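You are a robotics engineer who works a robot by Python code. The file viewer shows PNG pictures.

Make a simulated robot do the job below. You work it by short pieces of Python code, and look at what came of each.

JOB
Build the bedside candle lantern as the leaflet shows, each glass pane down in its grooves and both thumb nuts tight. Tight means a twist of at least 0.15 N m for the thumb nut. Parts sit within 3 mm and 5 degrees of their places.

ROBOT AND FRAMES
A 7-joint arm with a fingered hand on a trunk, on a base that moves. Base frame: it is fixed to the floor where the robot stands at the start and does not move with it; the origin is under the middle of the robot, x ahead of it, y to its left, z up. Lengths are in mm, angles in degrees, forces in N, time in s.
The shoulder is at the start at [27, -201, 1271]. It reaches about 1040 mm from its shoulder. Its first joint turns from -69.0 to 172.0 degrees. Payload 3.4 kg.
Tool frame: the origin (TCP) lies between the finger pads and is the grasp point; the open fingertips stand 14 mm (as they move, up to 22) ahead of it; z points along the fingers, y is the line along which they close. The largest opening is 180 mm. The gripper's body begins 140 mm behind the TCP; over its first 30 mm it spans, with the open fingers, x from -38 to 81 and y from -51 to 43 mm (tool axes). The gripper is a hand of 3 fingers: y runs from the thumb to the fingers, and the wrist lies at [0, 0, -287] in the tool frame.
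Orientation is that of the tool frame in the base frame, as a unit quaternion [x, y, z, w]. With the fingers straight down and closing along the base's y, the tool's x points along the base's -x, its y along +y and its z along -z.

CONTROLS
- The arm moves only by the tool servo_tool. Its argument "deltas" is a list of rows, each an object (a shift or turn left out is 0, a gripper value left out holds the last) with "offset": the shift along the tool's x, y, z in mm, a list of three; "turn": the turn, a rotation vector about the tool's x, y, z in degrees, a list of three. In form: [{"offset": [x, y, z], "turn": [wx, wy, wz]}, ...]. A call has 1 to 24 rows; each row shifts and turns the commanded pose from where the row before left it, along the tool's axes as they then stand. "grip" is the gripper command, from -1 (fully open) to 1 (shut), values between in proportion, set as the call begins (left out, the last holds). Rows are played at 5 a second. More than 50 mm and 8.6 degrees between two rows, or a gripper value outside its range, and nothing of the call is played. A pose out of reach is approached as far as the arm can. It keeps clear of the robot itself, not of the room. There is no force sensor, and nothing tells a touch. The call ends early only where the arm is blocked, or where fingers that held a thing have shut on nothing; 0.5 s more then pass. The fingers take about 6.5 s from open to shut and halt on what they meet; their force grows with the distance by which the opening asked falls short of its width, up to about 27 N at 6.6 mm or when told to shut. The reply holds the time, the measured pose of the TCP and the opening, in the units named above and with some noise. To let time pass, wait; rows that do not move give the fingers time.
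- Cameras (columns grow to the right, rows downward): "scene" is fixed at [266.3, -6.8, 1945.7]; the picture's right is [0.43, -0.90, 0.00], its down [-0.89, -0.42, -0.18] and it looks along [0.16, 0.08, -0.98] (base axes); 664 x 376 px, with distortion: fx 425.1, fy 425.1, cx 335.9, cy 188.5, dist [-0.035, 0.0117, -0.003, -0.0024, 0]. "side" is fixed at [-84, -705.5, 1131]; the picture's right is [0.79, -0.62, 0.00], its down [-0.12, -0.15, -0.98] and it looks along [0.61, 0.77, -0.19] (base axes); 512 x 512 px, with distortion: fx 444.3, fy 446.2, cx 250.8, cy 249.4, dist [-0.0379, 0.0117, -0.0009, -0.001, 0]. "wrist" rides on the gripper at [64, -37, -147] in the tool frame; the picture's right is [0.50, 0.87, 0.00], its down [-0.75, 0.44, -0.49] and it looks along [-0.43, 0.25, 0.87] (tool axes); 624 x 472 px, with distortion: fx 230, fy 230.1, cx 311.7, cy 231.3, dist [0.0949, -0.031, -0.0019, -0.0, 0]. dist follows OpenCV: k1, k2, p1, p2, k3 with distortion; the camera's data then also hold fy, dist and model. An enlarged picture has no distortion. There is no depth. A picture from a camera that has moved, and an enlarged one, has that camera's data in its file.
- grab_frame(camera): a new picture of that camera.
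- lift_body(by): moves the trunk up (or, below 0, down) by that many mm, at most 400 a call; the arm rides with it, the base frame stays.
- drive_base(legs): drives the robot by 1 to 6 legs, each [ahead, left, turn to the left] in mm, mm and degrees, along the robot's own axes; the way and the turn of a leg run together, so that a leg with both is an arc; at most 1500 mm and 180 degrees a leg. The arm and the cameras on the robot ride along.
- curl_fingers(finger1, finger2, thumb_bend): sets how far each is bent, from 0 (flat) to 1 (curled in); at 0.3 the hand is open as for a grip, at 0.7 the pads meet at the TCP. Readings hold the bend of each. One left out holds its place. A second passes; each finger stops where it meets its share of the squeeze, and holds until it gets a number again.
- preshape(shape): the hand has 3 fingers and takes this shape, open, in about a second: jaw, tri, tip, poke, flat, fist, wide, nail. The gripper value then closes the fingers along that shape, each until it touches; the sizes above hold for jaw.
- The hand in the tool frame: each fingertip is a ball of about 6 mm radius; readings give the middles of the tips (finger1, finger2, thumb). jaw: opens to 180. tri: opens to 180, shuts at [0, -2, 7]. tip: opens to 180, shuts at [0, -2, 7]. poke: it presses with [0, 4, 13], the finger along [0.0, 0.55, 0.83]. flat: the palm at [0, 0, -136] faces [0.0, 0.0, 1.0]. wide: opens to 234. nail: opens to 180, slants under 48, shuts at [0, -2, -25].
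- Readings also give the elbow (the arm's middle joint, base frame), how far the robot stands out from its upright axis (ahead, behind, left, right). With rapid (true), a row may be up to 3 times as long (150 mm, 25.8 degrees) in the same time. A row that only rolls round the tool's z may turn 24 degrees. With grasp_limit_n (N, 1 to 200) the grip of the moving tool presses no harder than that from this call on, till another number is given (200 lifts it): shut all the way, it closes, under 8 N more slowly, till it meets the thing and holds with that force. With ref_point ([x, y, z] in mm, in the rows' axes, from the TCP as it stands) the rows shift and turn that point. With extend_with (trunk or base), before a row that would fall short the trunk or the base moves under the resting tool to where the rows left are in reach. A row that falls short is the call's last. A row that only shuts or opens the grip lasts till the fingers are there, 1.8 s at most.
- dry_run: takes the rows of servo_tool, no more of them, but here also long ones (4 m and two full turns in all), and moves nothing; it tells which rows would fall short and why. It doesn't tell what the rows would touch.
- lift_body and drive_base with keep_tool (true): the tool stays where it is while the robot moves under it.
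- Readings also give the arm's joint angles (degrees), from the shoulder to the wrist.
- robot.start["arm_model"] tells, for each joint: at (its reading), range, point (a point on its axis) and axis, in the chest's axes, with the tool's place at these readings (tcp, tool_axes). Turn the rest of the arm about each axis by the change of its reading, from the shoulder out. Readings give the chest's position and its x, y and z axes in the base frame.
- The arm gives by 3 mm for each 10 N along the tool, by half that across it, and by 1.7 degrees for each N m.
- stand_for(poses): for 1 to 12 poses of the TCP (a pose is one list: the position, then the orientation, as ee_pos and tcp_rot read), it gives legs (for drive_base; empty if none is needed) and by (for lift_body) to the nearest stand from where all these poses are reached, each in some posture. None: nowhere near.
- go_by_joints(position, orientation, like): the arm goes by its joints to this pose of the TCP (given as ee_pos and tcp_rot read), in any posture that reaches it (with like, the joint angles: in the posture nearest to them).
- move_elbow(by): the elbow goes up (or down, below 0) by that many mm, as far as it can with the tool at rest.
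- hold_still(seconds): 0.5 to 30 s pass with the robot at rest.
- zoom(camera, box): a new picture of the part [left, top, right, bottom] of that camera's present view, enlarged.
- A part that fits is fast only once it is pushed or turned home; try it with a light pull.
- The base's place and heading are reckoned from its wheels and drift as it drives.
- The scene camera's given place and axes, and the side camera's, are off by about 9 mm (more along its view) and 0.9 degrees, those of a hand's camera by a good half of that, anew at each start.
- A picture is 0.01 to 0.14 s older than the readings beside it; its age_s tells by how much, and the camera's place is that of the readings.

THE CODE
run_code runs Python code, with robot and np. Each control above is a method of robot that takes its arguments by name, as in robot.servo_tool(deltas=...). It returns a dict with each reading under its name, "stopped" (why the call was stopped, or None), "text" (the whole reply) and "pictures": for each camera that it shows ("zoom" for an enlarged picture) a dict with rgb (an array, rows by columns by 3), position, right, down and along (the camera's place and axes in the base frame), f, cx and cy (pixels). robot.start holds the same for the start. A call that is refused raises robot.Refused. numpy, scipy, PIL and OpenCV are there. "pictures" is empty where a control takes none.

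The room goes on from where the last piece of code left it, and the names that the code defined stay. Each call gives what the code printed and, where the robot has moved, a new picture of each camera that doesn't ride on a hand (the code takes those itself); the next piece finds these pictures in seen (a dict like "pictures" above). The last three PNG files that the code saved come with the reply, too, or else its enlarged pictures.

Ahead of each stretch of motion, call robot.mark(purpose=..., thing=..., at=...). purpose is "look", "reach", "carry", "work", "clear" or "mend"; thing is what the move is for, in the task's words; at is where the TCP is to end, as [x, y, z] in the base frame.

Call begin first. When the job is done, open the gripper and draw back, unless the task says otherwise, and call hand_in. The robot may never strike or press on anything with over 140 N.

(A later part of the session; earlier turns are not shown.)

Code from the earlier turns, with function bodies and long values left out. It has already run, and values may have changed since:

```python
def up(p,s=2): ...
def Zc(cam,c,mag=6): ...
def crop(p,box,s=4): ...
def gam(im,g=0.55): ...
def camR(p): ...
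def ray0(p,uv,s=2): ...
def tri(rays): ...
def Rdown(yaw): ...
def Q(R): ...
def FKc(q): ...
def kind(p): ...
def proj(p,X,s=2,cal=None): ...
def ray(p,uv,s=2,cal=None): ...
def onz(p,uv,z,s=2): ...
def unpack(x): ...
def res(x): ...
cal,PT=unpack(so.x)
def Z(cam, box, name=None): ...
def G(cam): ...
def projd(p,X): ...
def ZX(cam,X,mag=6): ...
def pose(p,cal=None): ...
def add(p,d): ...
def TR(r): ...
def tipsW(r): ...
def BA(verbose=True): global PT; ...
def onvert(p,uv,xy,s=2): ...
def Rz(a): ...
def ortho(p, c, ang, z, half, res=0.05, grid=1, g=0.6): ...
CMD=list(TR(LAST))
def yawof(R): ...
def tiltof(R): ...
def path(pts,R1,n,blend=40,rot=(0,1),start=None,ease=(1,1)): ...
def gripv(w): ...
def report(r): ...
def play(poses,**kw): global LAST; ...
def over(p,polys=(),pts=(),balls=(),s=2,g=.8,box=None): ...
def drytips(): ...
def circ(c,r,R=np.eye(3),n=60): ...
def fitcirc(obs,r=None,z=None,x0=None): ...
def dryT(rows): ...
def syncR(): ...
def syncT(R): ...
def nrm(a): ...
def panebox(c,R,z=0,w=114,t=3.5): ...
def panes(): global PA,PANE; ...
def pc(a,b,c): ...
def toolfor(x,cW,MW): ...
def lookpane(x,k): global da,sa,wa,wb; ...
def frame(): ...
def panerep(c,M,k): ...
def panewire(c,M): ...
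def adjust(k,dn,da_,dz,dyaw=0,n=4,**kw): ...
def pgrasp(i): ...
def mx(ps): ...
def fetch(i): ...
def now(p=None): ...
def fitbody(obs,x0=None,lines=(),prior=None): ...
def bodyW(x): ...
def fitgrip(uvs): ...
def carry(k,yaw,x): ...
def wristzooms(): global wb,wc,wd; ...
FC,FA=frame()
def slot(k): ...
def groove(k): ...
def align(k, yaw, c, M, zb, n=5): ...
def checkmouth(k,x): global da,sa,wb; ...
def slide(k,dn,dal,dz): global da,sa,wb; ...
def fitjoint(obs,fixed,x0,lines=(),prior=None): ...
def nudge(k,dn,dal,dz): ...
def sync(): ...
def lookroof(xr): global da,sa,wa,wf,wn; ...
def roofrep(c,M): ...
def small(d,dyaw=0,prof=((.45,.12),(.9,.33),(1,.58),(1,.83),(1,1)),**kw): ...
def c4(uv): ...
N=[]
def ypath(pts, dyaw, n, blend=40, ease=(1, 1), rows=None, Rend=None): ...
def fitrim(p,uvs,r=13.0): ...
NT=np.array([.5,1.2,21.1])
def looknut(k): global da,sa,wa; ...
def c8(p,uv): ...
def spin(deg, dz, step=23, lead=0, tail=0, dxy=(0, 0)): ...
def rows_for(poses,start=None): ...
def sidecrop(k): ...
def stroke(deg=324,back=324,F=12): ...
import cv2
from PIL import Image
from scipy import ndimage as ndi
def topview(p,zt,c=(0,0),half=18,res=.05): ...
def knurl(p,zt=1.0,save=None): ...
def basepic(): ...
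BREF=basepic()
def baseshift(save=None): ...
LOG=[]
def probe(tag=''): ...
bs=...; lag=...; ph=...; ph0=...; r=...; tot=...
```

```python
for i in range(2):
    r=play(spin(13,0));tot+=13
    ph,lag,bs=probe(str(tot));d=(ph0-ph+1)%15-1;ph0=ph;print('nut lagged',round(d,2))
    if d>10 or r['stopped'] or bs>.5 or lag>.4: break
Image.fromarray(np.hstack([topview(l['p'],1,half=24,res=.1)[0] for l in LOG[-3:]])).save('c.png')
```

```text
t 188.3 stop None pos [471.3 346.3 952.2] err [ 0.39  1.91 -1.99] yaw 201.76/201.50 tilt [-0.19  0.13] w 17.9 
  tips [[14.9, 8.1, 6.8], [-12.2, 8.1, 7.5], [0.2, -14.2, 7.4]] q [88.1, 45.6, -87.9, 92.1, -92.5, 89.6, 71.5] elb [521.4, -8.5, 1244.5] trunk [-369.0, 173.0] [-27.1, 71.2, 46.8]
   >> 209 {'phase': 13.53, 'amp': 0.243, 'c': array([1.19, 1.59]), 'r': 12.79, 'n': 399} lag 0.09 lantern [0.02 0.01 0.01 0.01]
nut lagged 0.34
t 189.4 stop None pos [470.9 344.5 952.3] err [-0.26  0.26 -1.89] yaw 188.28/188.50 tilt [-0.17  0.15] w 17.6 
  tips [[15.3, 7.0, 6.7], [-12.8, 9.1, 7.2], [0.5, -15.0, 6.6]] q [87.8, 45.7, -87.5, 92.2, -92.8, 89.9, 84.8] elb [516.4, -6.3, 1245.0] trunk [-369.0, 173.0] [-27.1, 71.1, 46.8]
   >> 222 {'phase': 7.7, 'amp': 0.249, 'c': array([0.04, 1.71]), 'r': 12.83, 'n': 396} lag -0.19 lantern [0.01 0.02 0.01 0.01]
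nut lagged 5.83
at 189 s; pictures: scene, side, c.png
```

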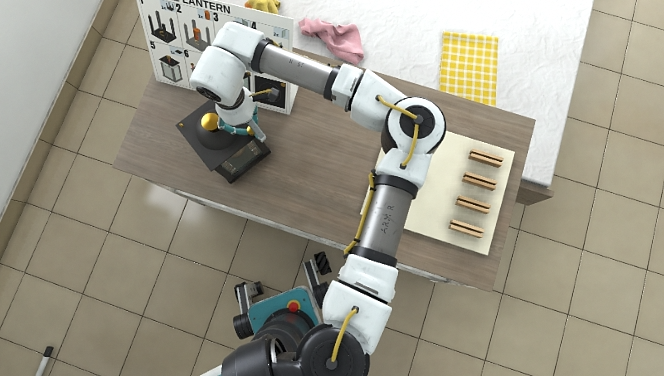

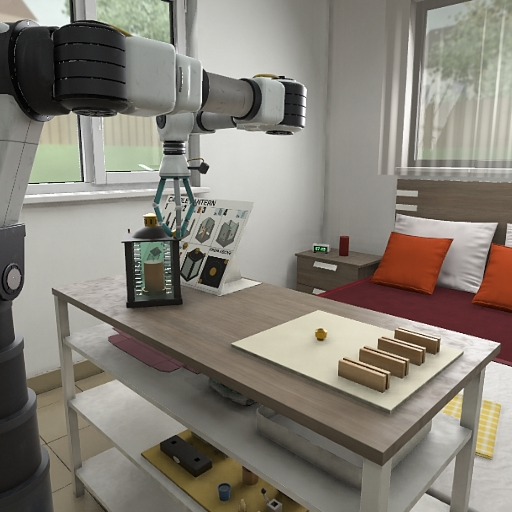

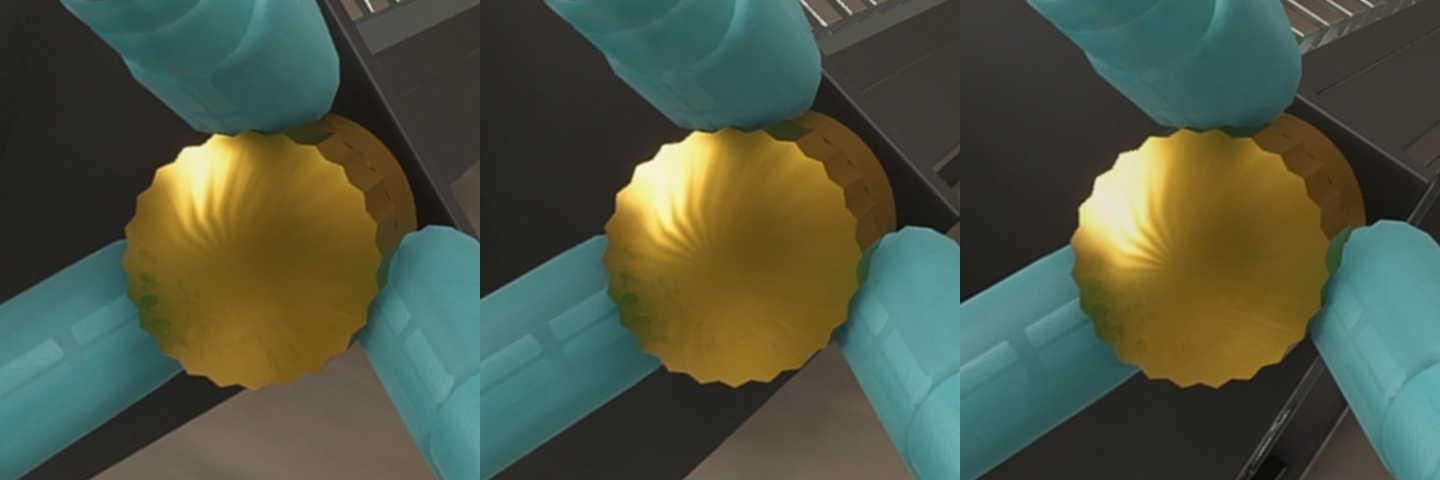

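```python
from scipy.optimize import least_squares
from scipy.spatial.transform import Rotation as Ro
def mount(p):
    T,R=now(p);o,Rc=pose(p,None);return R.T@(o-T),Rc@R
MO,MRc=mount(LOG[-1]['full'])
def campose(cmd,d=np.zeros(6)):
    T=cmd[0]+d[:3];R=Ro.from_rotvec(np.radians(d[3:])).as_matrix()@cmd[1];return T+R@MO,MRc@R.T
def pj(p,o,Rc,X):
    Y=(X-o)@Rc.T;z=np.maximum(Y[...,2],1e-3);return np.stack([Y[...,0]/z*p['f']+p['cx'],Y[...,1]/z*p['f']+p['cy']],-1)
def rays(p,Rc,uv):
    d=np.stack([(uv[...,0]-p['cx'])/p['f'],(uv[...,1]-p['cy'])/p['f'],np.ones(uv.shape[:-1])],-1)@Rc;return d/np.linalg.norm(d,axis=-1,keepdims=True)
def hp(rgb):
    g=np.log(cv2.cvtColor(rgb,cv2.COLOR_RGB2GRAY).astype('f4')+10);h=cv2.GaussianBlur(g,(0,0),.9)-cv2.GaussianBlur(g,(0,0),6);return (128+110*np.tanh(h*12)).astype('u1')
def matches(A,B):
    pa,pb=A['full'],B['full'];oa,Ra=campose(A['cmd']);ob,Rb=campose(B['cmd']);ga,gb=hp(pa['rgb']),hp(pb['rgb'])
    H,W=ga.shape;UV=np.stack(np.meshgrid(np.arange(W),np.arange(H)),-1).astype(float);out=[]
    f=pa['rgb'].astype(int);teal=ndi.binary_dilation((f[...,1]-f[...,0]>25),iterations=14)
    pts=cv2.goodFeaturesToTrack(ga,900,.003,7,mask=(~teal).astype('u1'),blockSize=9)
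    for z in (750.4,0):
        def mp(uv):
            d=rays(pa,Ra,uv);t=np.clip((z-oa[2])/np.minimum(d[...,2],-1e-3),0,2000);return pj(pb,ob,Rb,oa+d*t[...,None])
        m=mp(UV).astype('f4');w=cv2.remap(gb,m[...,0],m[...,1],cv2.INTER_CUBIC)
        q,st,err=cv2.calcOpticalFlowPyrLK(ga,w,pts,None,winSize=(21,21),maxLevel=1,criteria=(3,40,.002))
        for a,b,s in zip(pts[:,0],q[:,0],st[:,0]):
            if s and np.linalg.norm(a-b)<3:
                x=cv2.getRectSubPix(ga,(21,21),tuple(map(float,a))).astype(float).ravel();y=cv2.getRectSubPix(w,(21,21),tuple(map(float,b))).astype(float).ravel()
                if x.std()>1 and y.std()>1 and np.corrcoef(x,y)[0,1]>.93: out.append([*a,*mp(b.astype(float)),z])
    return np.array(out)
def relyaw(A,B):
    M=matches(A,B);pa,pb=A['full'],B['full'];oa,Ra=campose(A['cmd']);da_=rays(pa,Ra,M[:,:2])
    def res(d):
        ob,Rb=campose(B['cmd'],d);db=rays(pb,Rb,M[:,2:4]);n=np.cross(ob-oa,da_);n/=np.linalg.norm(n,axis=1,keepdims=True)
        e=(n*db).sum(1)*pb['f']/.12
        return np.r_[np.sign(e)*np.sqrt(np.log1p(e**2)),d[:3]/.7,d[3:]/[.2,.2,1]]
    s=least_squares(res,np.zeros(6),diff_step=None);C=np.linalg.inv(s.jac.T@s.jac)
    return s.x,np.sqrt(np.diag(C)),len(M)
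cum=0
for A,B in zip(LOG[1:-1],LOG[2:]):
    x,sd,n=relyaw(A,B);cum+=x[5];print(B['tag'],x.round(2),'sd yaw %.3f'%sd[5],n,'cum %.3f'%cum)
```

```text
140 [-0.22 -0.21  0.16  0.06  0.07  0.07] sd yaw 0.038 60 cum 0.069
152 [ 0.16  0.09 -0.09 -0.01  0.07  0.  ] sd yaw 0.026 104 cum 0.071
174 [-0.03 -0.01 -0.11 -0.17 -0.    0.15] sd yaw 0.020 67 cum 0.220
196 [-0.2   0.03  0.18  0.15  0.06  0.17] sd yaw 0.016 84 cum 0.385
209 [ 0.1  -0.05 -0.13 -0.02 -0.18  0.03] sd yaw 0.012 193 cum 0.411
222 [ 0.72 -0.5  -0.71  0.15 -0.05 -0.32] sd yaw 0.020 137 cum 0.090
at 189 s; pictures: none, as the robot has not moved
```

```python
for i in range(5):
    r=play(spin(10,0,lead=1 if i==0 else 0),grip=1,grasp_limit_n=20);tot+=10
    ph,lag,bs=probe(str(tot));d=(ph0-ph+2.5)%15-2.5;ph0=ph;x,sd,n=relyaw(LOG[-2],LOG[-1]);cum+=x[5];print('nut lagged',round(d,2),'cum give %.2f'%cum)
    if d>8 or r['stopped'] or bs>.4 or cum>.7: break
Image.fromarray(np.hstack([topview(l['p'],1,half=24,res=.1)[0] for l in LOG[-3:]])).save('c.png')
```

```text
t 190.7 stop None pos [471.9 343.  951.3] err [ 0.57 -1.1  -2.89] yaw 179.03/178.50 tilt [-0.08 -0.08] w 17.9 
  tips [[13.6, 4.7, 7.0], [-12.1, 9.0, 7.1], [0.0, -14.0, 7.8]] q [88.2, 45.5, -88.3, 92.0, -92.5, 89.7, 94.3] elb [516.1, -8.5, 1249.7] trunk [-369.0, 173.0] [-27.2, 71.2, 46.8]
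   >> 232 {'phase': 0.33, 'amp': 0.25, 'c': array([-0.91,  1.72]), 'r': 12.83, 'n': 399} lag 0.47 lantern [0.01 0.01 0.01 0.  ]
nut lagged 7.37 cum give 0.58
t 191.8 stop None pos [472.  342.6 951.3] err [ 0.53 -1.32 -2.89] yaw 168.96/168.50 tilt [-0.43 -0.2 ] w 17.9 
  tips [[14.1, 6.4, 7.1], [-12.2, 8.1, 7.6], [0.0, -14.0, 7.8]] q [88.0, 45.5, -87.9, 91.8, -92.5, 89.9, 104.2] elb [519.0, -7.6, 1241.2] trunk [-369.0, 173.0] [-27.1, 71.2, 46.8]
   >> 242 {'phase': 0.01, 'amp': 0.254, 'c': array([-1.27,  1.78]), 'r': 12.81, 'n': 398} lag 0.35 lantern [0.01 0.01 0.01 0.01]
nut lagged 0.32 cum give 0.49
t 192.9 stop None pos [470.8 342.8 952. ] err [-0.77 -0.93 -2.19] yaw 159.13/158.50 tilt [-0.35 -0.1 ] w 18.1 
  tips [[14.1, 6.4, 7.1], [-14.2, 7.8, 7.2], [0.0, -14.0, 7.8]] q [87.7, 45.6, -87.6, 92.1, -92.7, 90.0, 114.1] elb [522.4, -5.8, 1244.3] trunk [-369.0, 173.0] [-27.1, 71.2, 46.8]
   >> 252 {'phase': 11.65, 'amp': 0.25, 'c': array([-1.68,  1.75]), 'r': 12.83, 'n': 399} lag 0.51 lantern [0.01 0.01 0.   0.01]
nut lagged 3.36 cum give 0.73
at 193 s; pictures: scene, side, c.png
```

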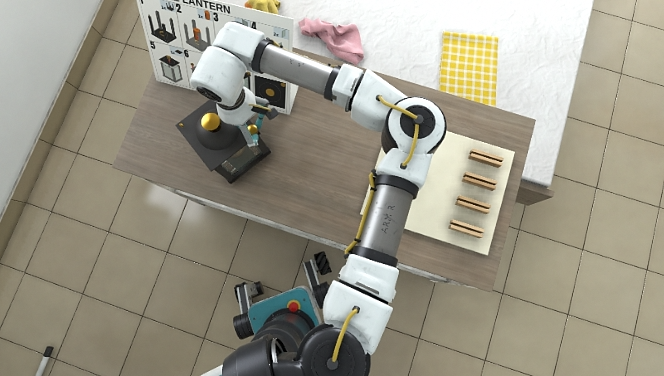

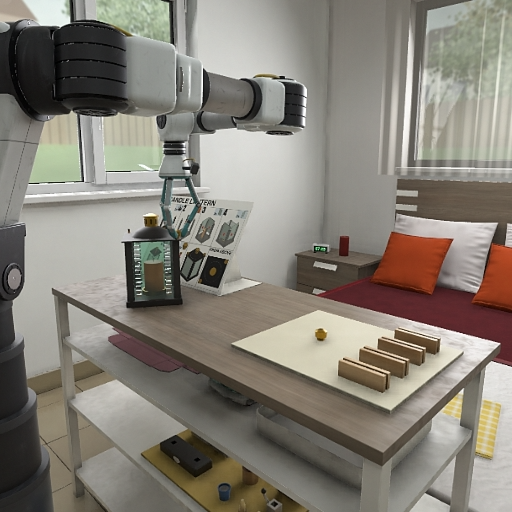

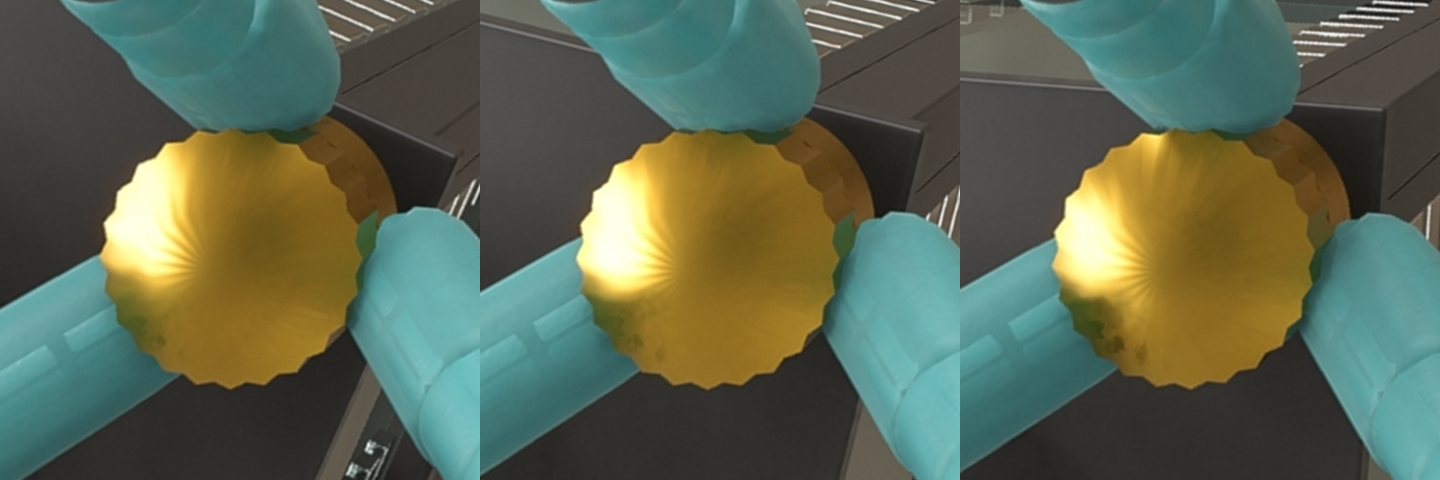

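```python
for i in range(4):
    r=play(spin(11,0));tot+=11
    ph,lag,bs=probe(str(tot));d=(ph0-ph+2)%15-2;ph0=ph;x,sd,n=relyaw(LOG[-2],LOG[-1]);cum+=x[5];print('nut lagged',round(d,2),'cum give %.2f'%cum)
    if d>8.5 or r['stopped'] or bs>.3 or cum>1.0: break
Image.fromarray(np.hstack([topview(l['p'],1,half=24,res=.1)[0] for l in LOG[-3:]])).save('c.png')
```

```text
t 194.0 stop None pos [470.9 342.4 953.2] err [-0.75 -1.1  -0.99] yaw 148.31/147.50 tilt [-0.3  -0.17] w 18.3 
  tips [[13.5, 5.2, 7.0], [-14.2, 7.8, 7.2], [0.0, -14.0, 7.8]] q [87.5, 45.7, -87.2, 92.2, -92.8, 90.2, 124.9] elb [520.0, -9.6, 1245.5] trunk [-369.0, 173.0] [-27.2, 71.2, 46.8]
   >> 263 {'phase': 6.91, 'amp': 0.256, 'c': array([-2.23,  1.62]), 'r': 12.84, 'n': 399} lag 0.76 lantern [ 0.    0.01 -0.    0.02]
nut lagged 4.74 cum give 0.98
t 195.1 stop None pos [471.4 342.5 953.1] err [-0.28 -0.75 -1.09] yaw 137.03/136.50 tilt [-0.21 -0.09] w 17.8 
  tips [[13.8, 2.5, 7.1], [-13.0, 11.1, 7.3], [0.0, -14.0, 7.8]] q [88.6, 45.8, -88.6, 92.2, -92.1, 89.5, 136.0] elb [519.2, -7.2, 1249.1] trunk [-369.0, 173.0] [-27.2, 71.2, 46.8]
   >> 274 {'phase': 12.62, 'amp': 0.249, 'c': array([-1.73,  2.14]), 'r': 12.8, 'n': 398} lag 0.65 lantern [-0.    0.01 -0.01  0.03]
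nut lagged 9.29 cum give 0.86
at 195 s; pictures: scene, side, c.png
```

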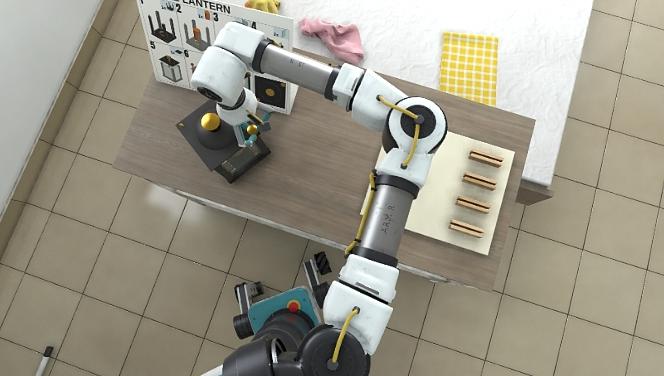

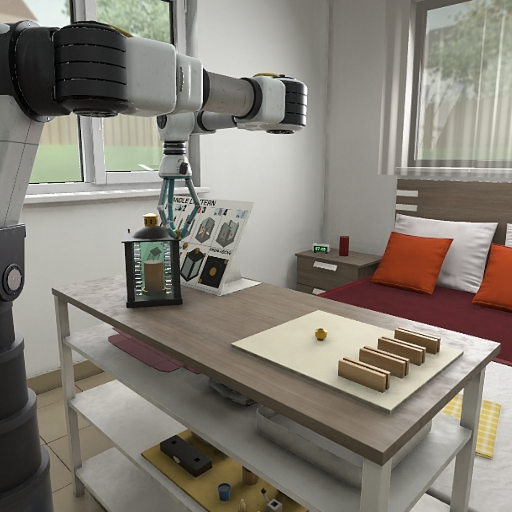

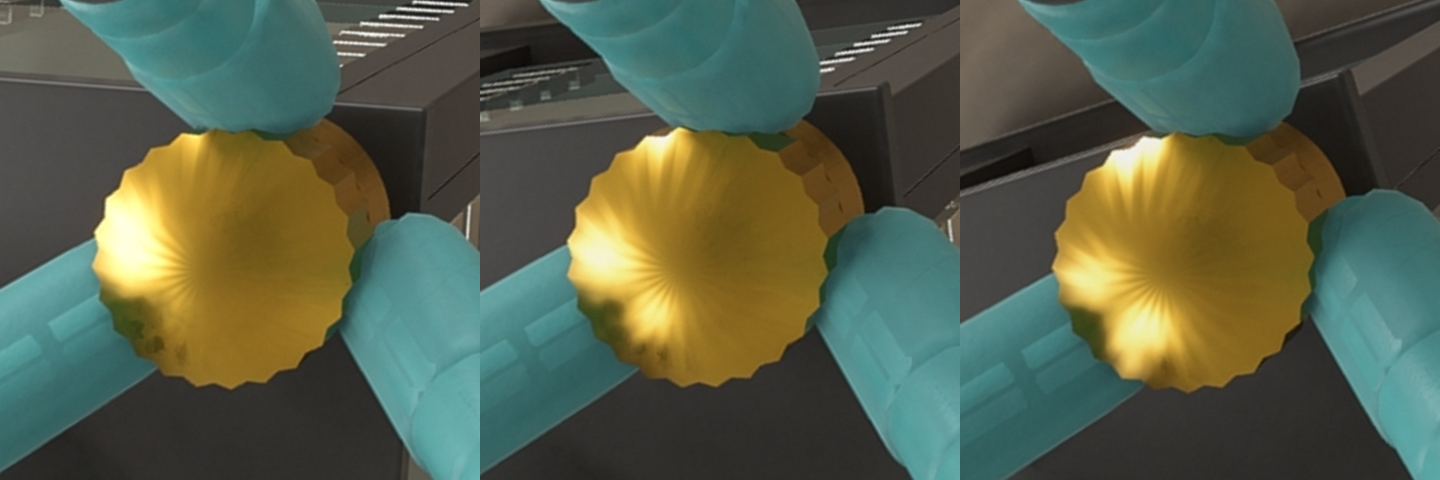

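```python
robot.mark(purpose='clear',thing='thumb nut',at=[float(v) for v in CMD[0]])
r=play([tuple(CMD)],grip=gripv(42))
ph,lag,bs=probe('released');print('nut phase change',ph-ph0)
# spring-back from far features (pure comparison of the two pictures)
M=matches(LOG[-2],LOG[-1]);pa,pb=LOG[-2]['full'],LOG[-1]['full'];oa,Ra=campose(CMD);d_=rays(pa,Ra,M[:,:2]);X=oa+d_*np.clip((750.4-oa[2])/np.minimum(d_[:,2:],-.1),0,900)
s=least_squares(lambda d:np.r_[(pj(pb,*campose(CMD,d),X)-M[:,2:4]).ravel()/.3,d[:3]/2,d[3:]/1],np.zeros(6),loss='soft_l1');print('spring back',s.x.round(2),len(M))
looknut('studB');sync()
YP=286;Gp=np.r_[N[1][:2],778.4]-Rdown(YP)@[.7,.5,0];print(N,Gp)
dy=YP-yawof(CMD[1])
ps=ypath([CMD[0]+[0,0,45],CMD[0]+[30,-110,45],Gp+[0,0,95],Gp],dy,24,blend=45,rows=(2,22));print(mx(ps))
for T,R in ps: print(T.round(1),round(yawof(R),1))
print(robot.dry_run(deltas=rows_for(ps))['text'])
```

```text
t 196.6 stop None pos [472.  342.5 954.4] err [ 0.32 -0.75  0.21] yaw 136.31/136.50 tilt [-0.15  0.06] w 42.9 
  tips [[23.8, 13.4, 7.4], [-24.5, 13.7, 6.7], [0.0, -28.3, 7.2]] q [88.7, 45.8, -88.5, 92.1, -92.1, 89.5, 136.7] elb [519.2, -7.2, 1249.1] trunk [-369.0, 173.0] [-27.2, 71.2, 46.8]
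   >> released {'phase': 10.83, 'amp': 0.249, 'c': array([0.35, 1.38]), 'r': 12.68, 'n': 399} lag -0.23 lantern [-0.01 -0.   -0.    0.  ]
nut phase change -1.7899999999999991
spring back [ 1.15  1.83  1.85 -0.19  0.08 -0.74] 188
sync [ 0.32  0.5  -0.73] -0.09 [-0.05 -0.02]
[array([649.61,  -1.23, 777.53]), array([589.2 , -78.96, 777.5 ])] [588.39 -78.67 778.4 ]
(np.float64(32.1), np.float64(7.9))
[472.  343.8 955.3] 136.4
[472.  343.8 962.6] 136.4
[472.  343.7 976.3] 140.0
[474.7 334.  992.2] 147.9
[481.1 310.5 998.1] 155.8
[488.8 282.3 998.5] 163.7
[497.1 251.8 997. ] 171.6
[505.4 221.4 991.4] 179.5
[513.6 191.9 981.7] 187.5
[521.6 163.  970.2] 195.4
[529.5 134.2 958.6] 203.3
[537.5 105.3 947.1] 211.2
[545.5  76.5 935.5] 219.1
[553.5  47.6 924. ] 227.0
[561.5  18.8 912.4] 235.0
[569.4 -10.1 900.8] 242.9
[577.4 -39.  889.3] 250.8
[584.4 -64.1 871.9] 258.7
[587.9 -76.8 846.2] 266.6
[588.4 -78.7 821.1] 274.5
[588.4 -78.7 801.2] 282.4
[588.4 -78.7 787.5] 286.0
[588.4 -78.7 780.2] 286.0
[588.4 -78.7 778.4] 286.0
every row is in reach
fingertips at the last pose, as now bent (base frame): [[615.0, -86.0, 771.0], [569.0, -99.0, 771.0], [581.0, -52.0, 771.0]]
at 197 s; pictures: scene, side, a.png, b.png, c.png
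```

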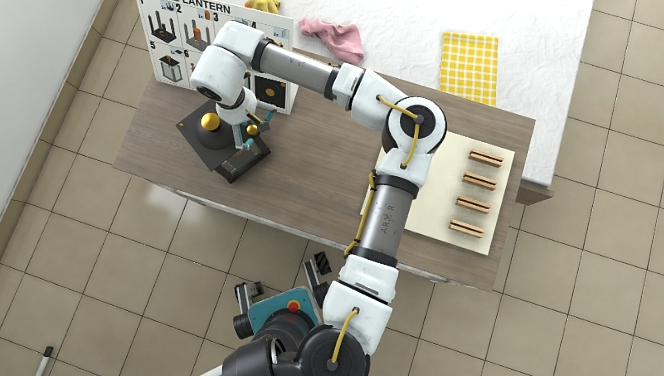

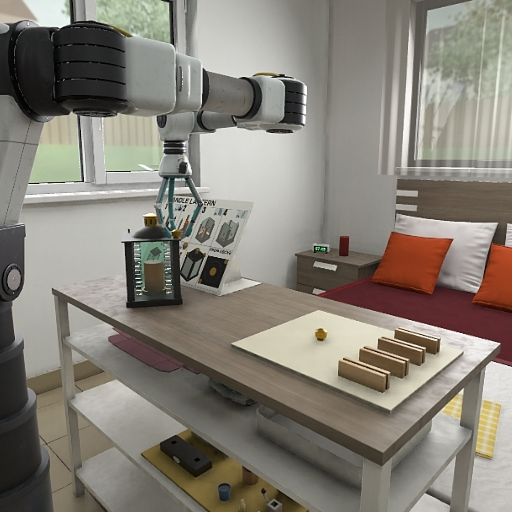

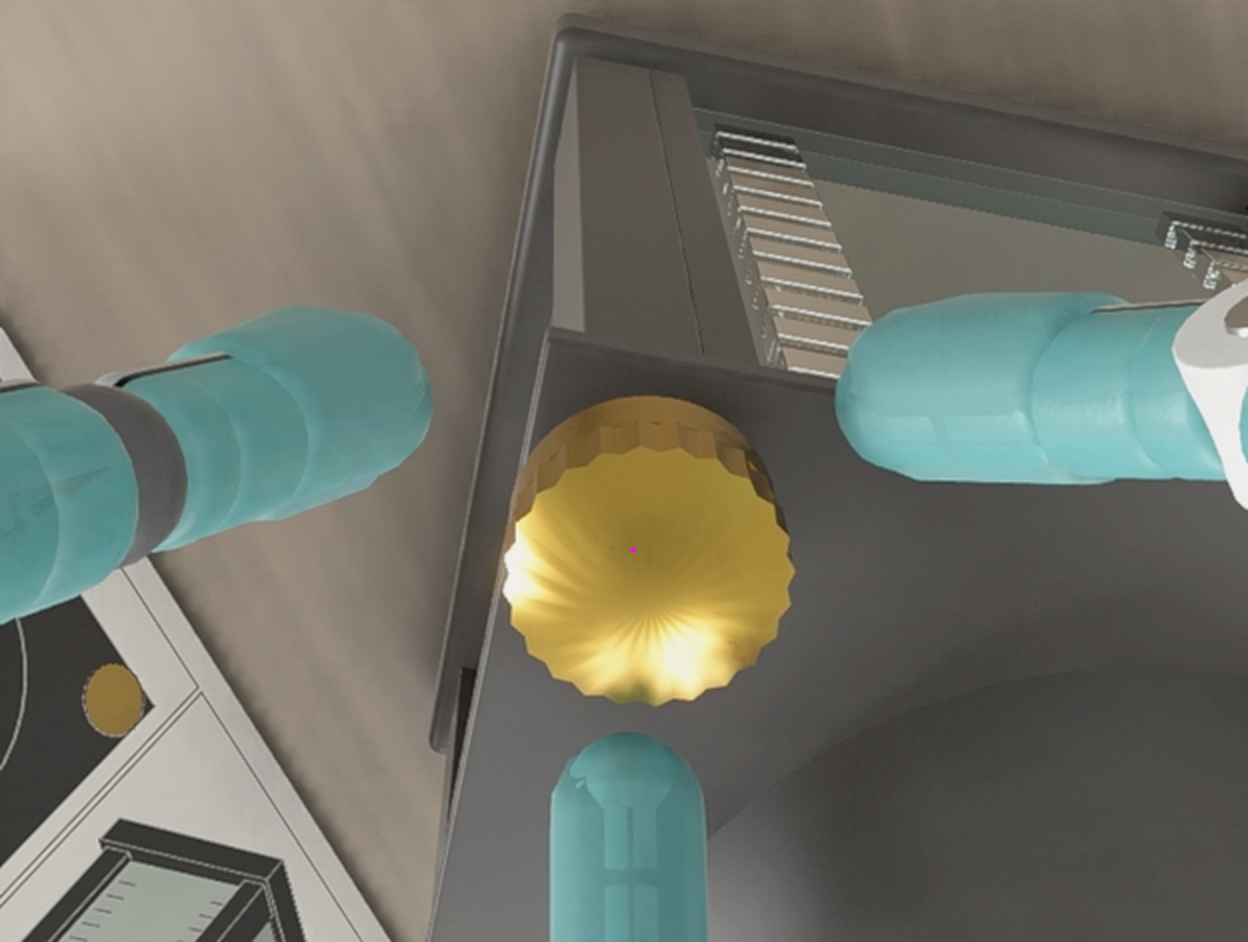

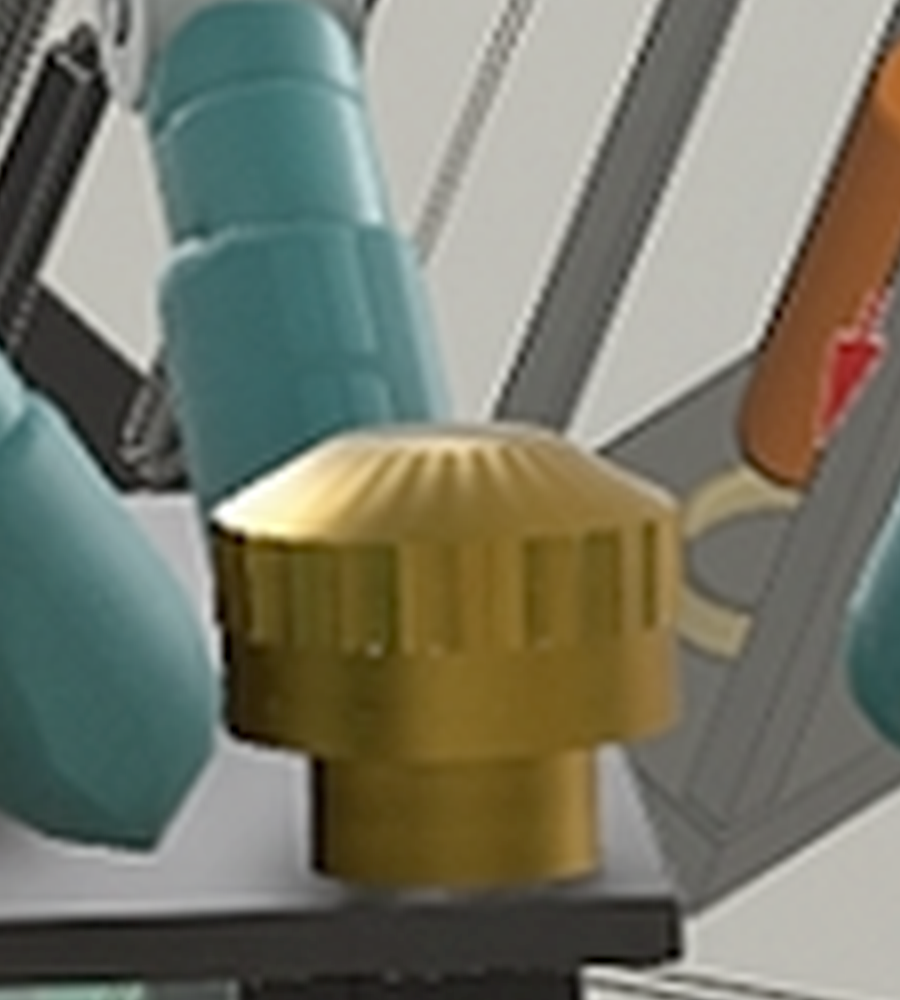

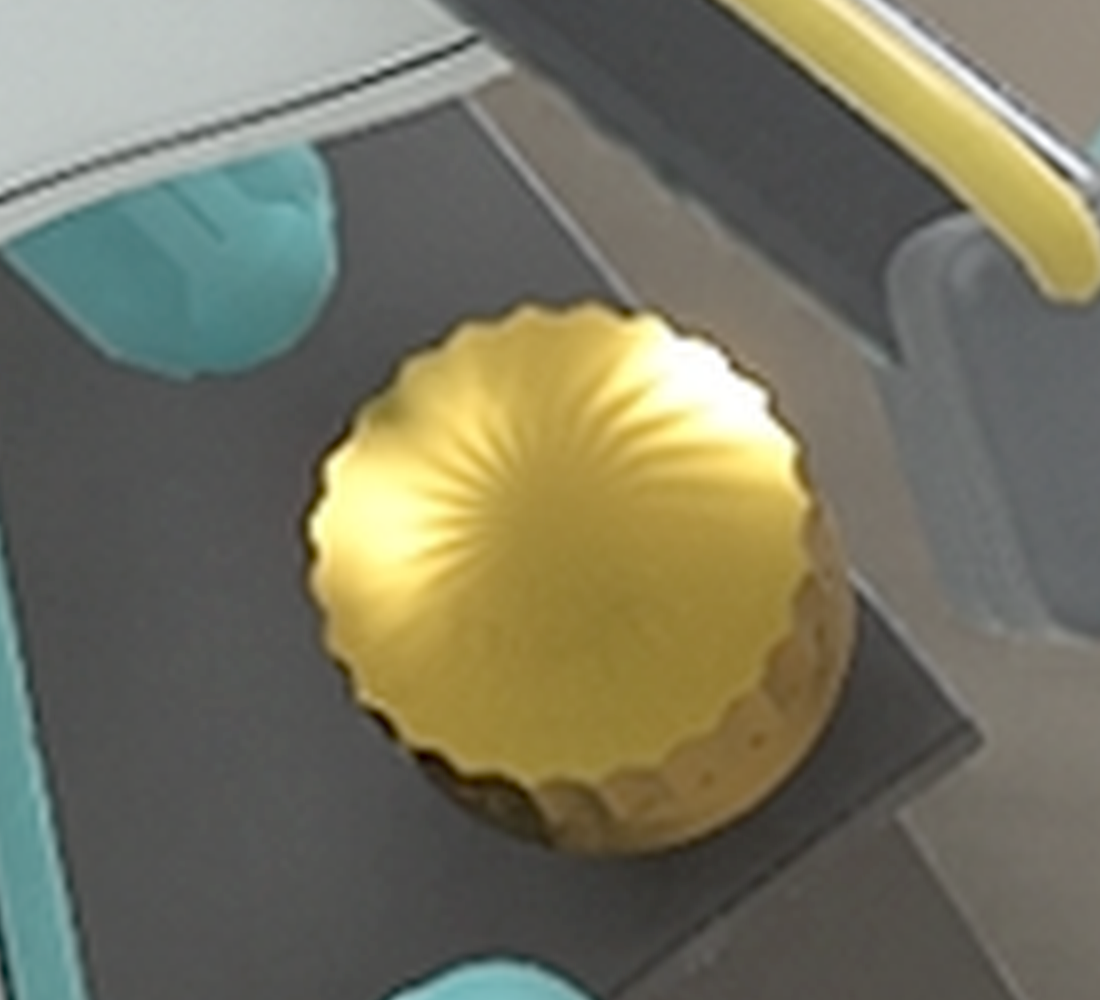

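```python
a_=np.linspace(0,2*np.pi,40)
def ring(c,r,z): return np.c_[c[0]+r*np.cos(a_),c[1]+r*np.sin(a_),np.full_like(a_,z)]
p=ZX('side',N[1],6);u=proj(p,N[1],6).astype(int);over(p,polys=[ring(N[1],13,777.4),ring(N[1],8,757.4)],s=6,box=(u[0]-400,u[1]-300,u[0]+400,u[1]+500)).save('a.png')
S=PT['studA'];p=ZX('scene',S,6);u=proj(p,S,8).astype(int);over(p,polys=[ring(S,3,S[2]),ring(S,3,933.3)],g=.7,s=8,box=(u[0]-400,u[1]-400,u[0]+400,u[1]+400)).save('b.png')
p=ZX('side',S,6);u=proj(p,S,8).astype(int);over(p,polys=[ring(S,3,S[2]),ring(S,8,933.3)],g=.7,s=8,box=(u[0]-450,u[1]-650,u[0]+450,u[1]+350)).save('c.png')
```

```text
at 197 s; pictures: a.png, b.png, c.png
```

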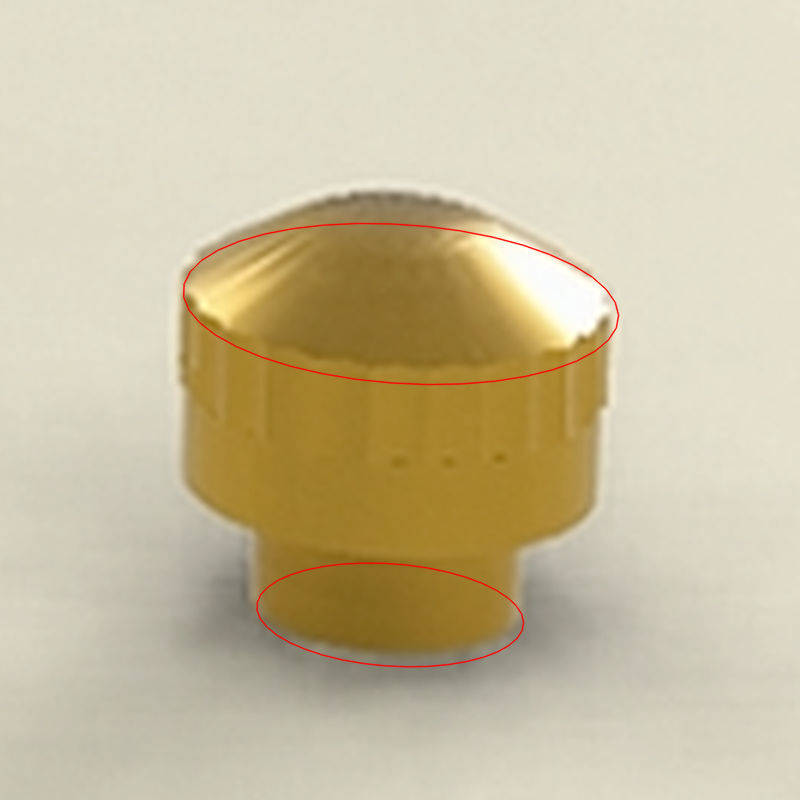

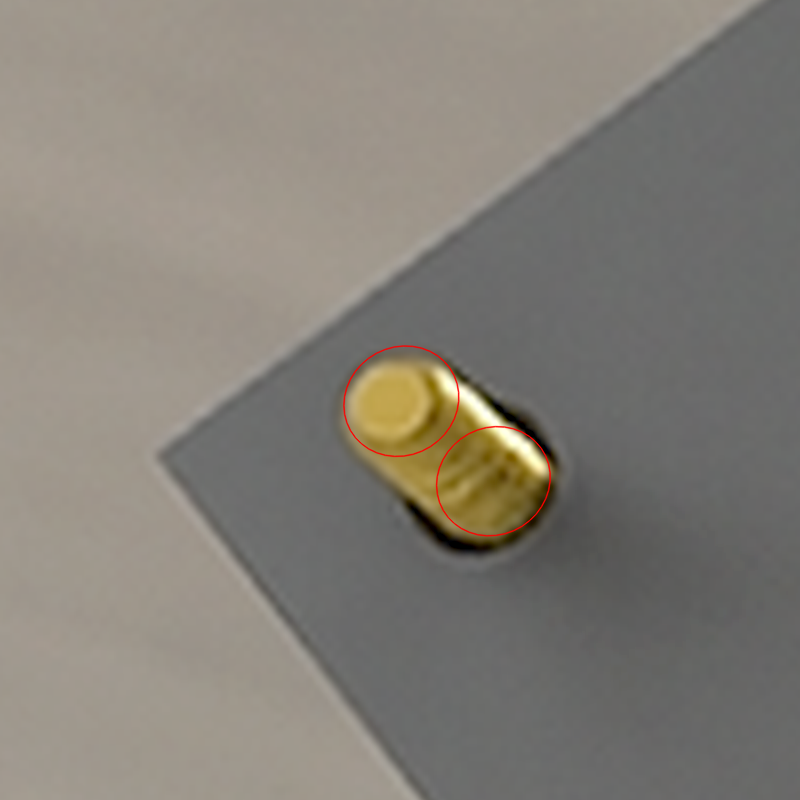

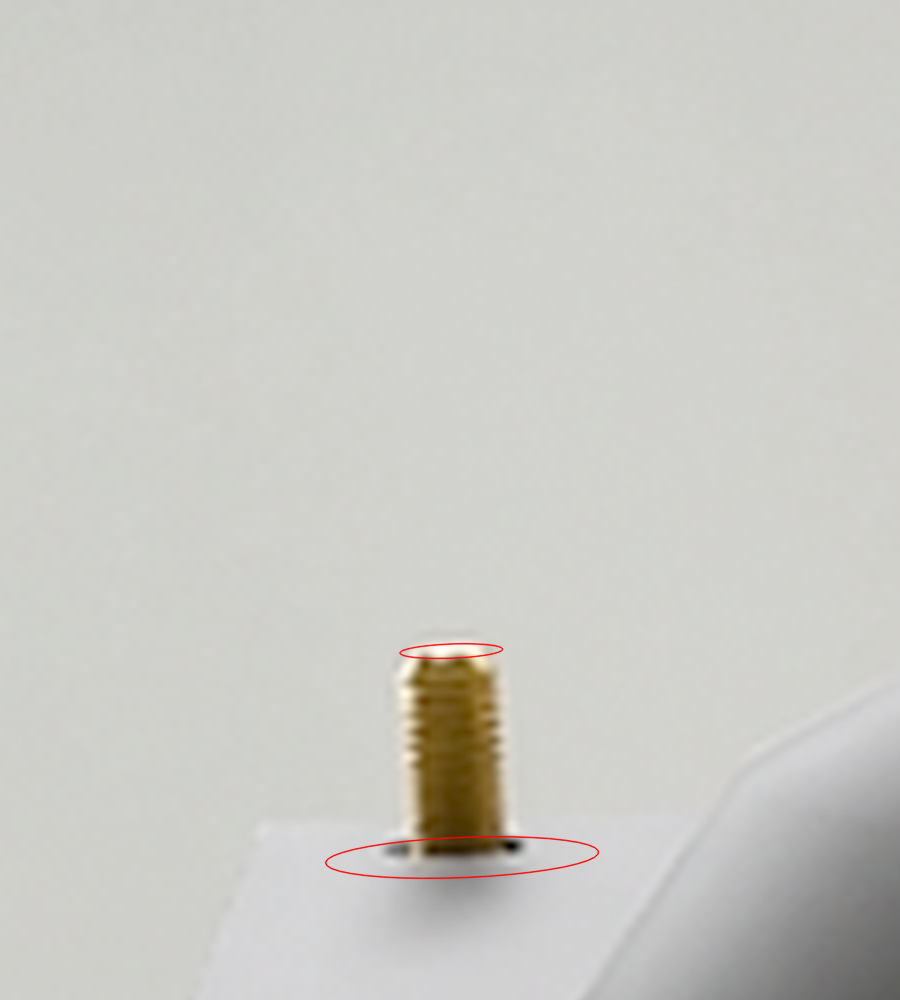

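```python
robot.mark(purpose='reach',thing='second thumb nut',at=[float(v) for v in Gp])
r=play(ps)
wa=Zc('wrist',(318,205),4);print(knurl(wa,save='c.png'));over(wa,g=.8).save('a.png')
p=ZX('side',N[1],6);u=proj(p,N[1],6).astype(int);over(p,s=6,box=(u[0]-600,u[1]-400,u[0]+600,u[1]+500)).save('b.png')
```

```text
t 201.8 stop None pos [587.4 -78.7 777.2] err [-0.99 -0.03 -1.2 ] yaw 285.51/286.00 tilt [-0.02  0.11] w 43.0 
  tips [[23.8, 13.4, 7.4], [-24.5, 13.7, 6.7], [0.0, -28.3, 7.2]] q [73.4, 96.5, -104.0, 97.4, -92.7, 57.8, -57.5] elb [408.1, -318.3, 1261.1] trunk [-369.0, 173.0] [-27.2, 71.2, 46.8]
{'phase': 8.29, 'amp': 0.252, 'c': array([1.13, 0.54]), 'r': 12.59, 'n': 399}
at 202 s; pictures: scene, side, c.png, a.png, b.png
```

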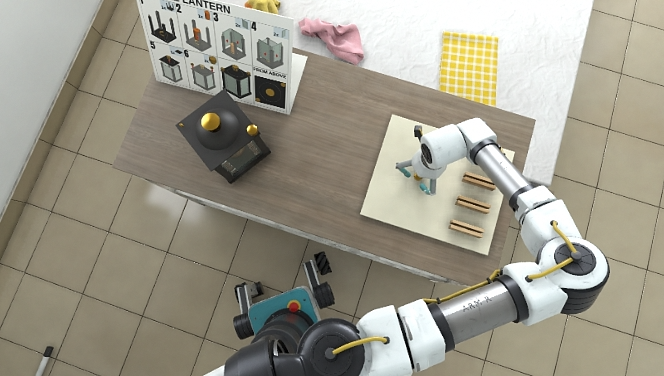

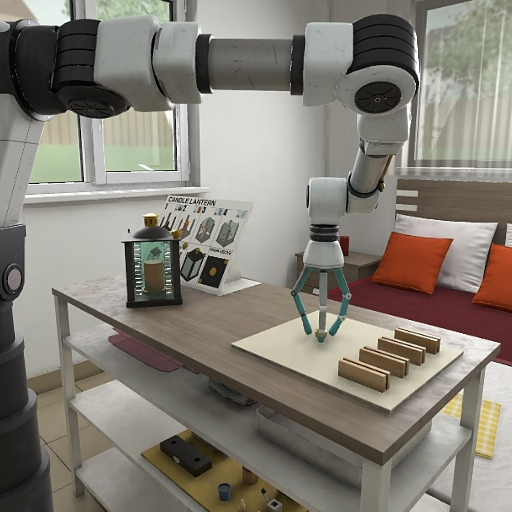

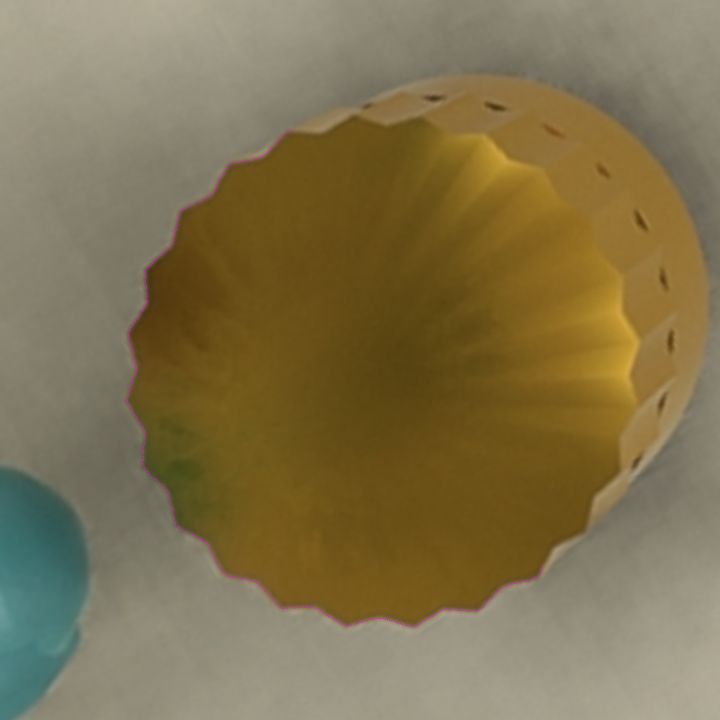

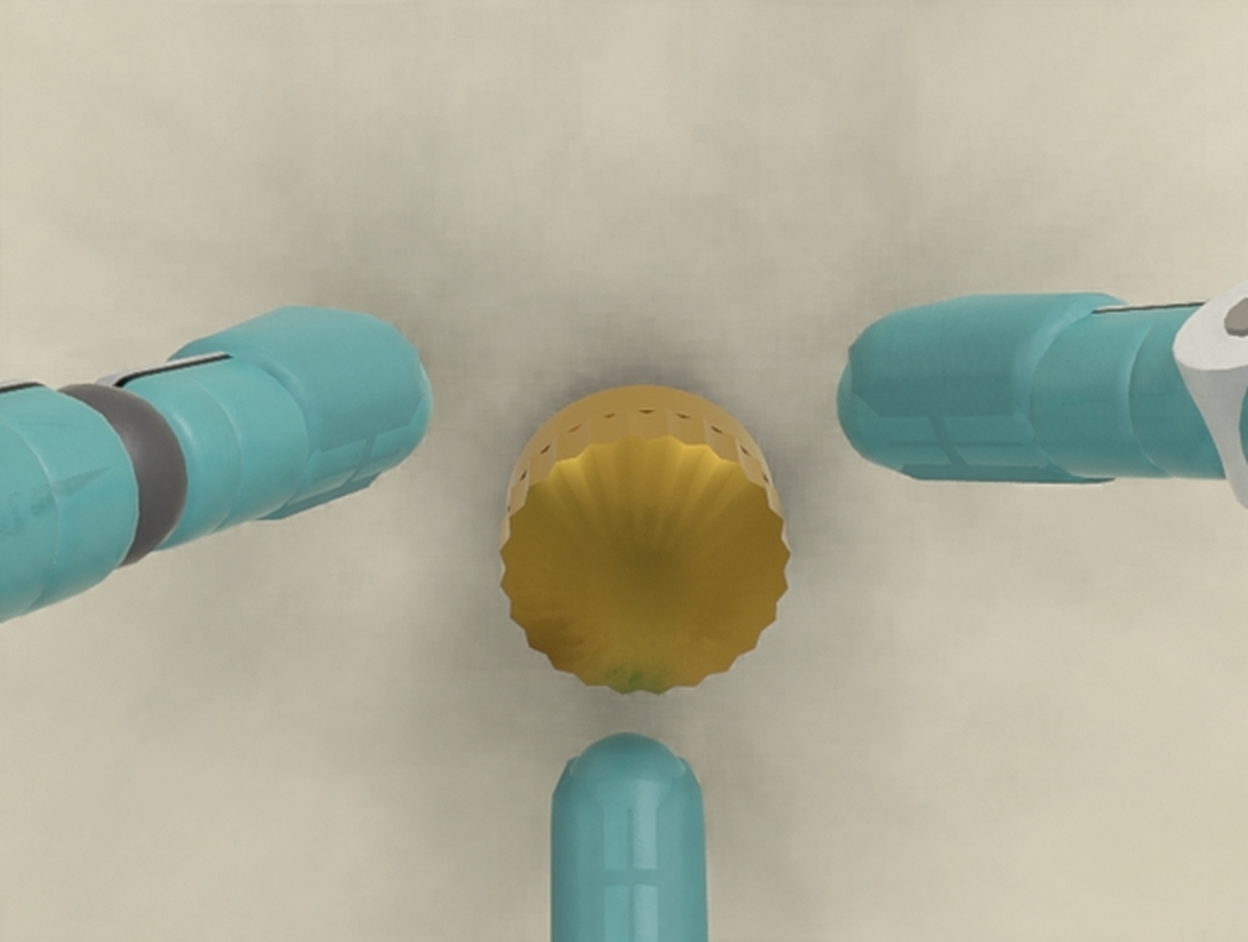

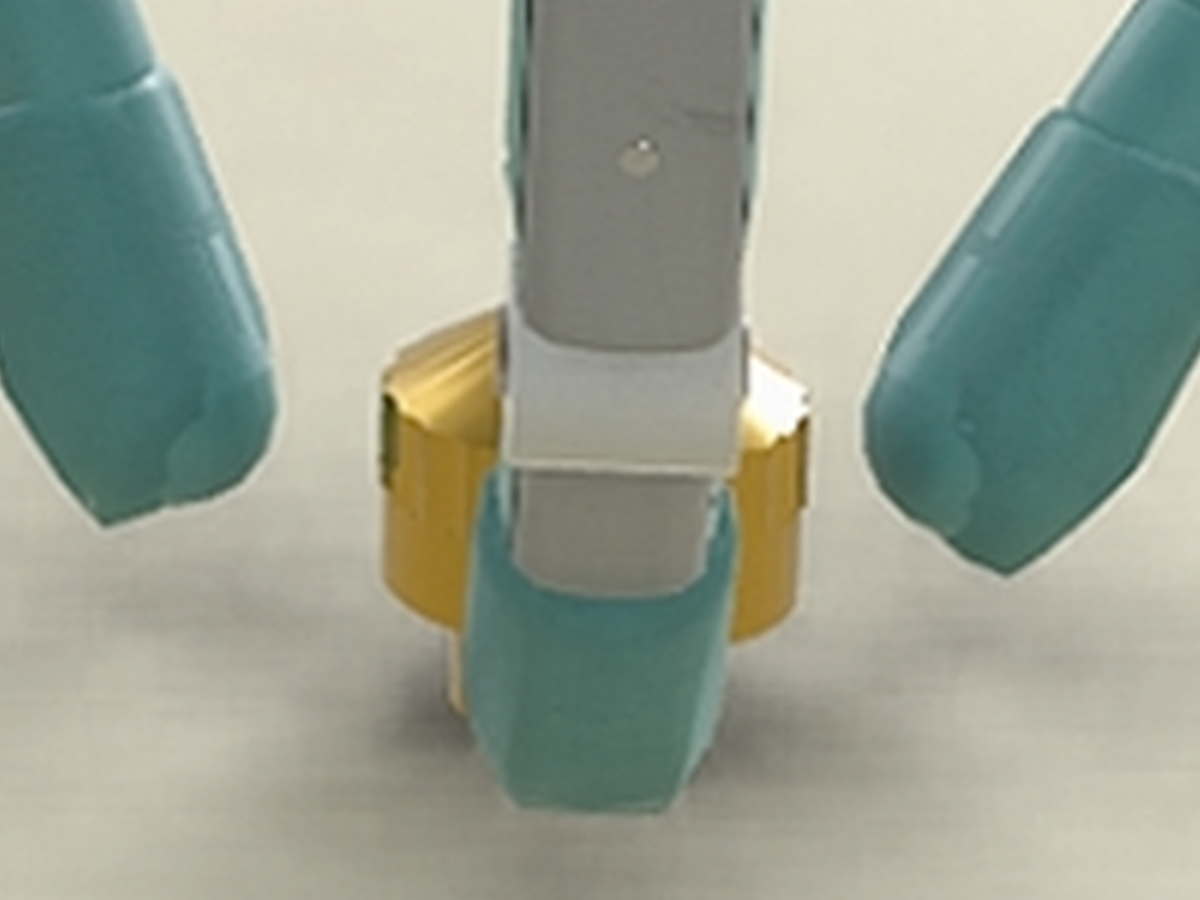

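```python
r=play([tuple(CMD)],grip=1,grasp_limit_n=12)
wa=Zc('wrist',(318,205),4);kk=knurl(wa);print(kk);over(wa,g=.8).save('a.png')
p=ZX('side',N[1],6);u=proj(p,N[1],6).astype(int);over(p,s=6,box=(u[0]-600,u[1]-400,u[0]+600,u[1]+500)).save('b.png')
sync()
YA=431;S=PT['studA'];TA=np.r_[S[:2],971.3]-Rdown(YA)@[.7,1.0,0];print(TA,NT)
ps=ypath([CMD[0]+[0,0,110],np.array([475,290,1045.]),np.r_[TA[:2],1052],TA],YA-yawof(CMD[1]),24,blend=45,rows=(2,22));print(mx(ps))
for T,R in ps: print(T.round(1),round(yawof(R),1),'from knob axis',np.linalg.norm(T[:2]-np.array(FC)[:2]).round())
print(robot.dry_run(deltas=rows_for(ps))['text'])
```

```text
t 203.9 stop None pos [587.2 -78.7 777.1] err [-1.19 -0.03 -1.3 ] yaw 285.51/286.00 tilt [-0.02  0.11] w 21.9 
  tips [[14.9, 9.2, 7.6], [-13.3, 8.3, 5.9], [0.4, -14.3, 6.0]] q [73.4, 96.5, -104.0, 97.5, -92.7, 57.8, -57.4] elb [408.1, -318.3, 1261.1] trunk [-369.0, 173.0] [-27.1, 71.2, 46.8]
{'phase': 9.73, 'amp': 0.243, 'c': array([0.4 , 2.13]), 'r': 12.75, 'n': 398}
sync [-0.08 -0.06 -0.15] -0.09 [ 0.03 -0.03]
[407.97 513.92 971.3 ] [ 0.5  1.2 21.1]
(np.float64(45.1), np.float64(7.7))
[588.4 -78.7 780.8] 285.9 from knob axis 530.0
[588.4 -78.7 791.2] 285.9 from knob axis 530.0
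[588.4 -78.7 810.4] 289.4 from knob axis 530.0
[588.4 -78.7 838.3] 297.0 from knob axis 530.0
[586.6 -73.1 873. ] 304.7 from knob axis 524.0
[578.3 -46.  901.7] 312.4 from knob axis 495.0
[566.3  -6.9 918.9] 320.1 from knob axis 455.0
[554.   33.1 935.8] 327.8 from knob axis 413.0
[541.7  73.  952.8] 335.4 from knob axis 371.0
[529.4 113.  969.8] 343.1 from knob axis 329.0
[517.1 152.9 986.8] 350.8 from knob axis 287.0
[ 504.9  192.9 1003.7] 358.5 from knob axis 246.0
[ 492.6  232.8 1020.7] 6.1 from knob axis 204.0
[ 480.2  273.2 1036.5] 13.8 from knob axis 162.0
[ 467.4  315.5 1045.1] 21.5 from knob axis 117.0
[ 454.4  358.7 1047.1] 29.2 from knob axis 72.0
[ 441.5  401.9 1048.5] 36.8 from knob axis 28.0
[ 428.8  444.4 1049.8] 44.5 from knob axis 18.0
[ 417.   483.8 1049.9] 52.2 from knob axis 59.0
[ 409.   510.6 1030.8] 59.9 from knob axis 86.0
[ 408.   513.9 1003.4] 67.5 from knob axis 90.0
[408.  513.9 984.1] 71.0 from knob axis 90.0
[408.  513.9 973.8] 71.0 from knob axis 90.0
[408.  513.9 971.3] 71.0 from knob axis 90.0
every row is in reach
fingertips at the last pose, as now bent (base frame): [[397.0, 527.0, 964.0], [423.0, 517.0, 965.0], [403.0, 501.0, 965.0]]
at 204 s; pictures: scene, side, a.png, b.png
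```

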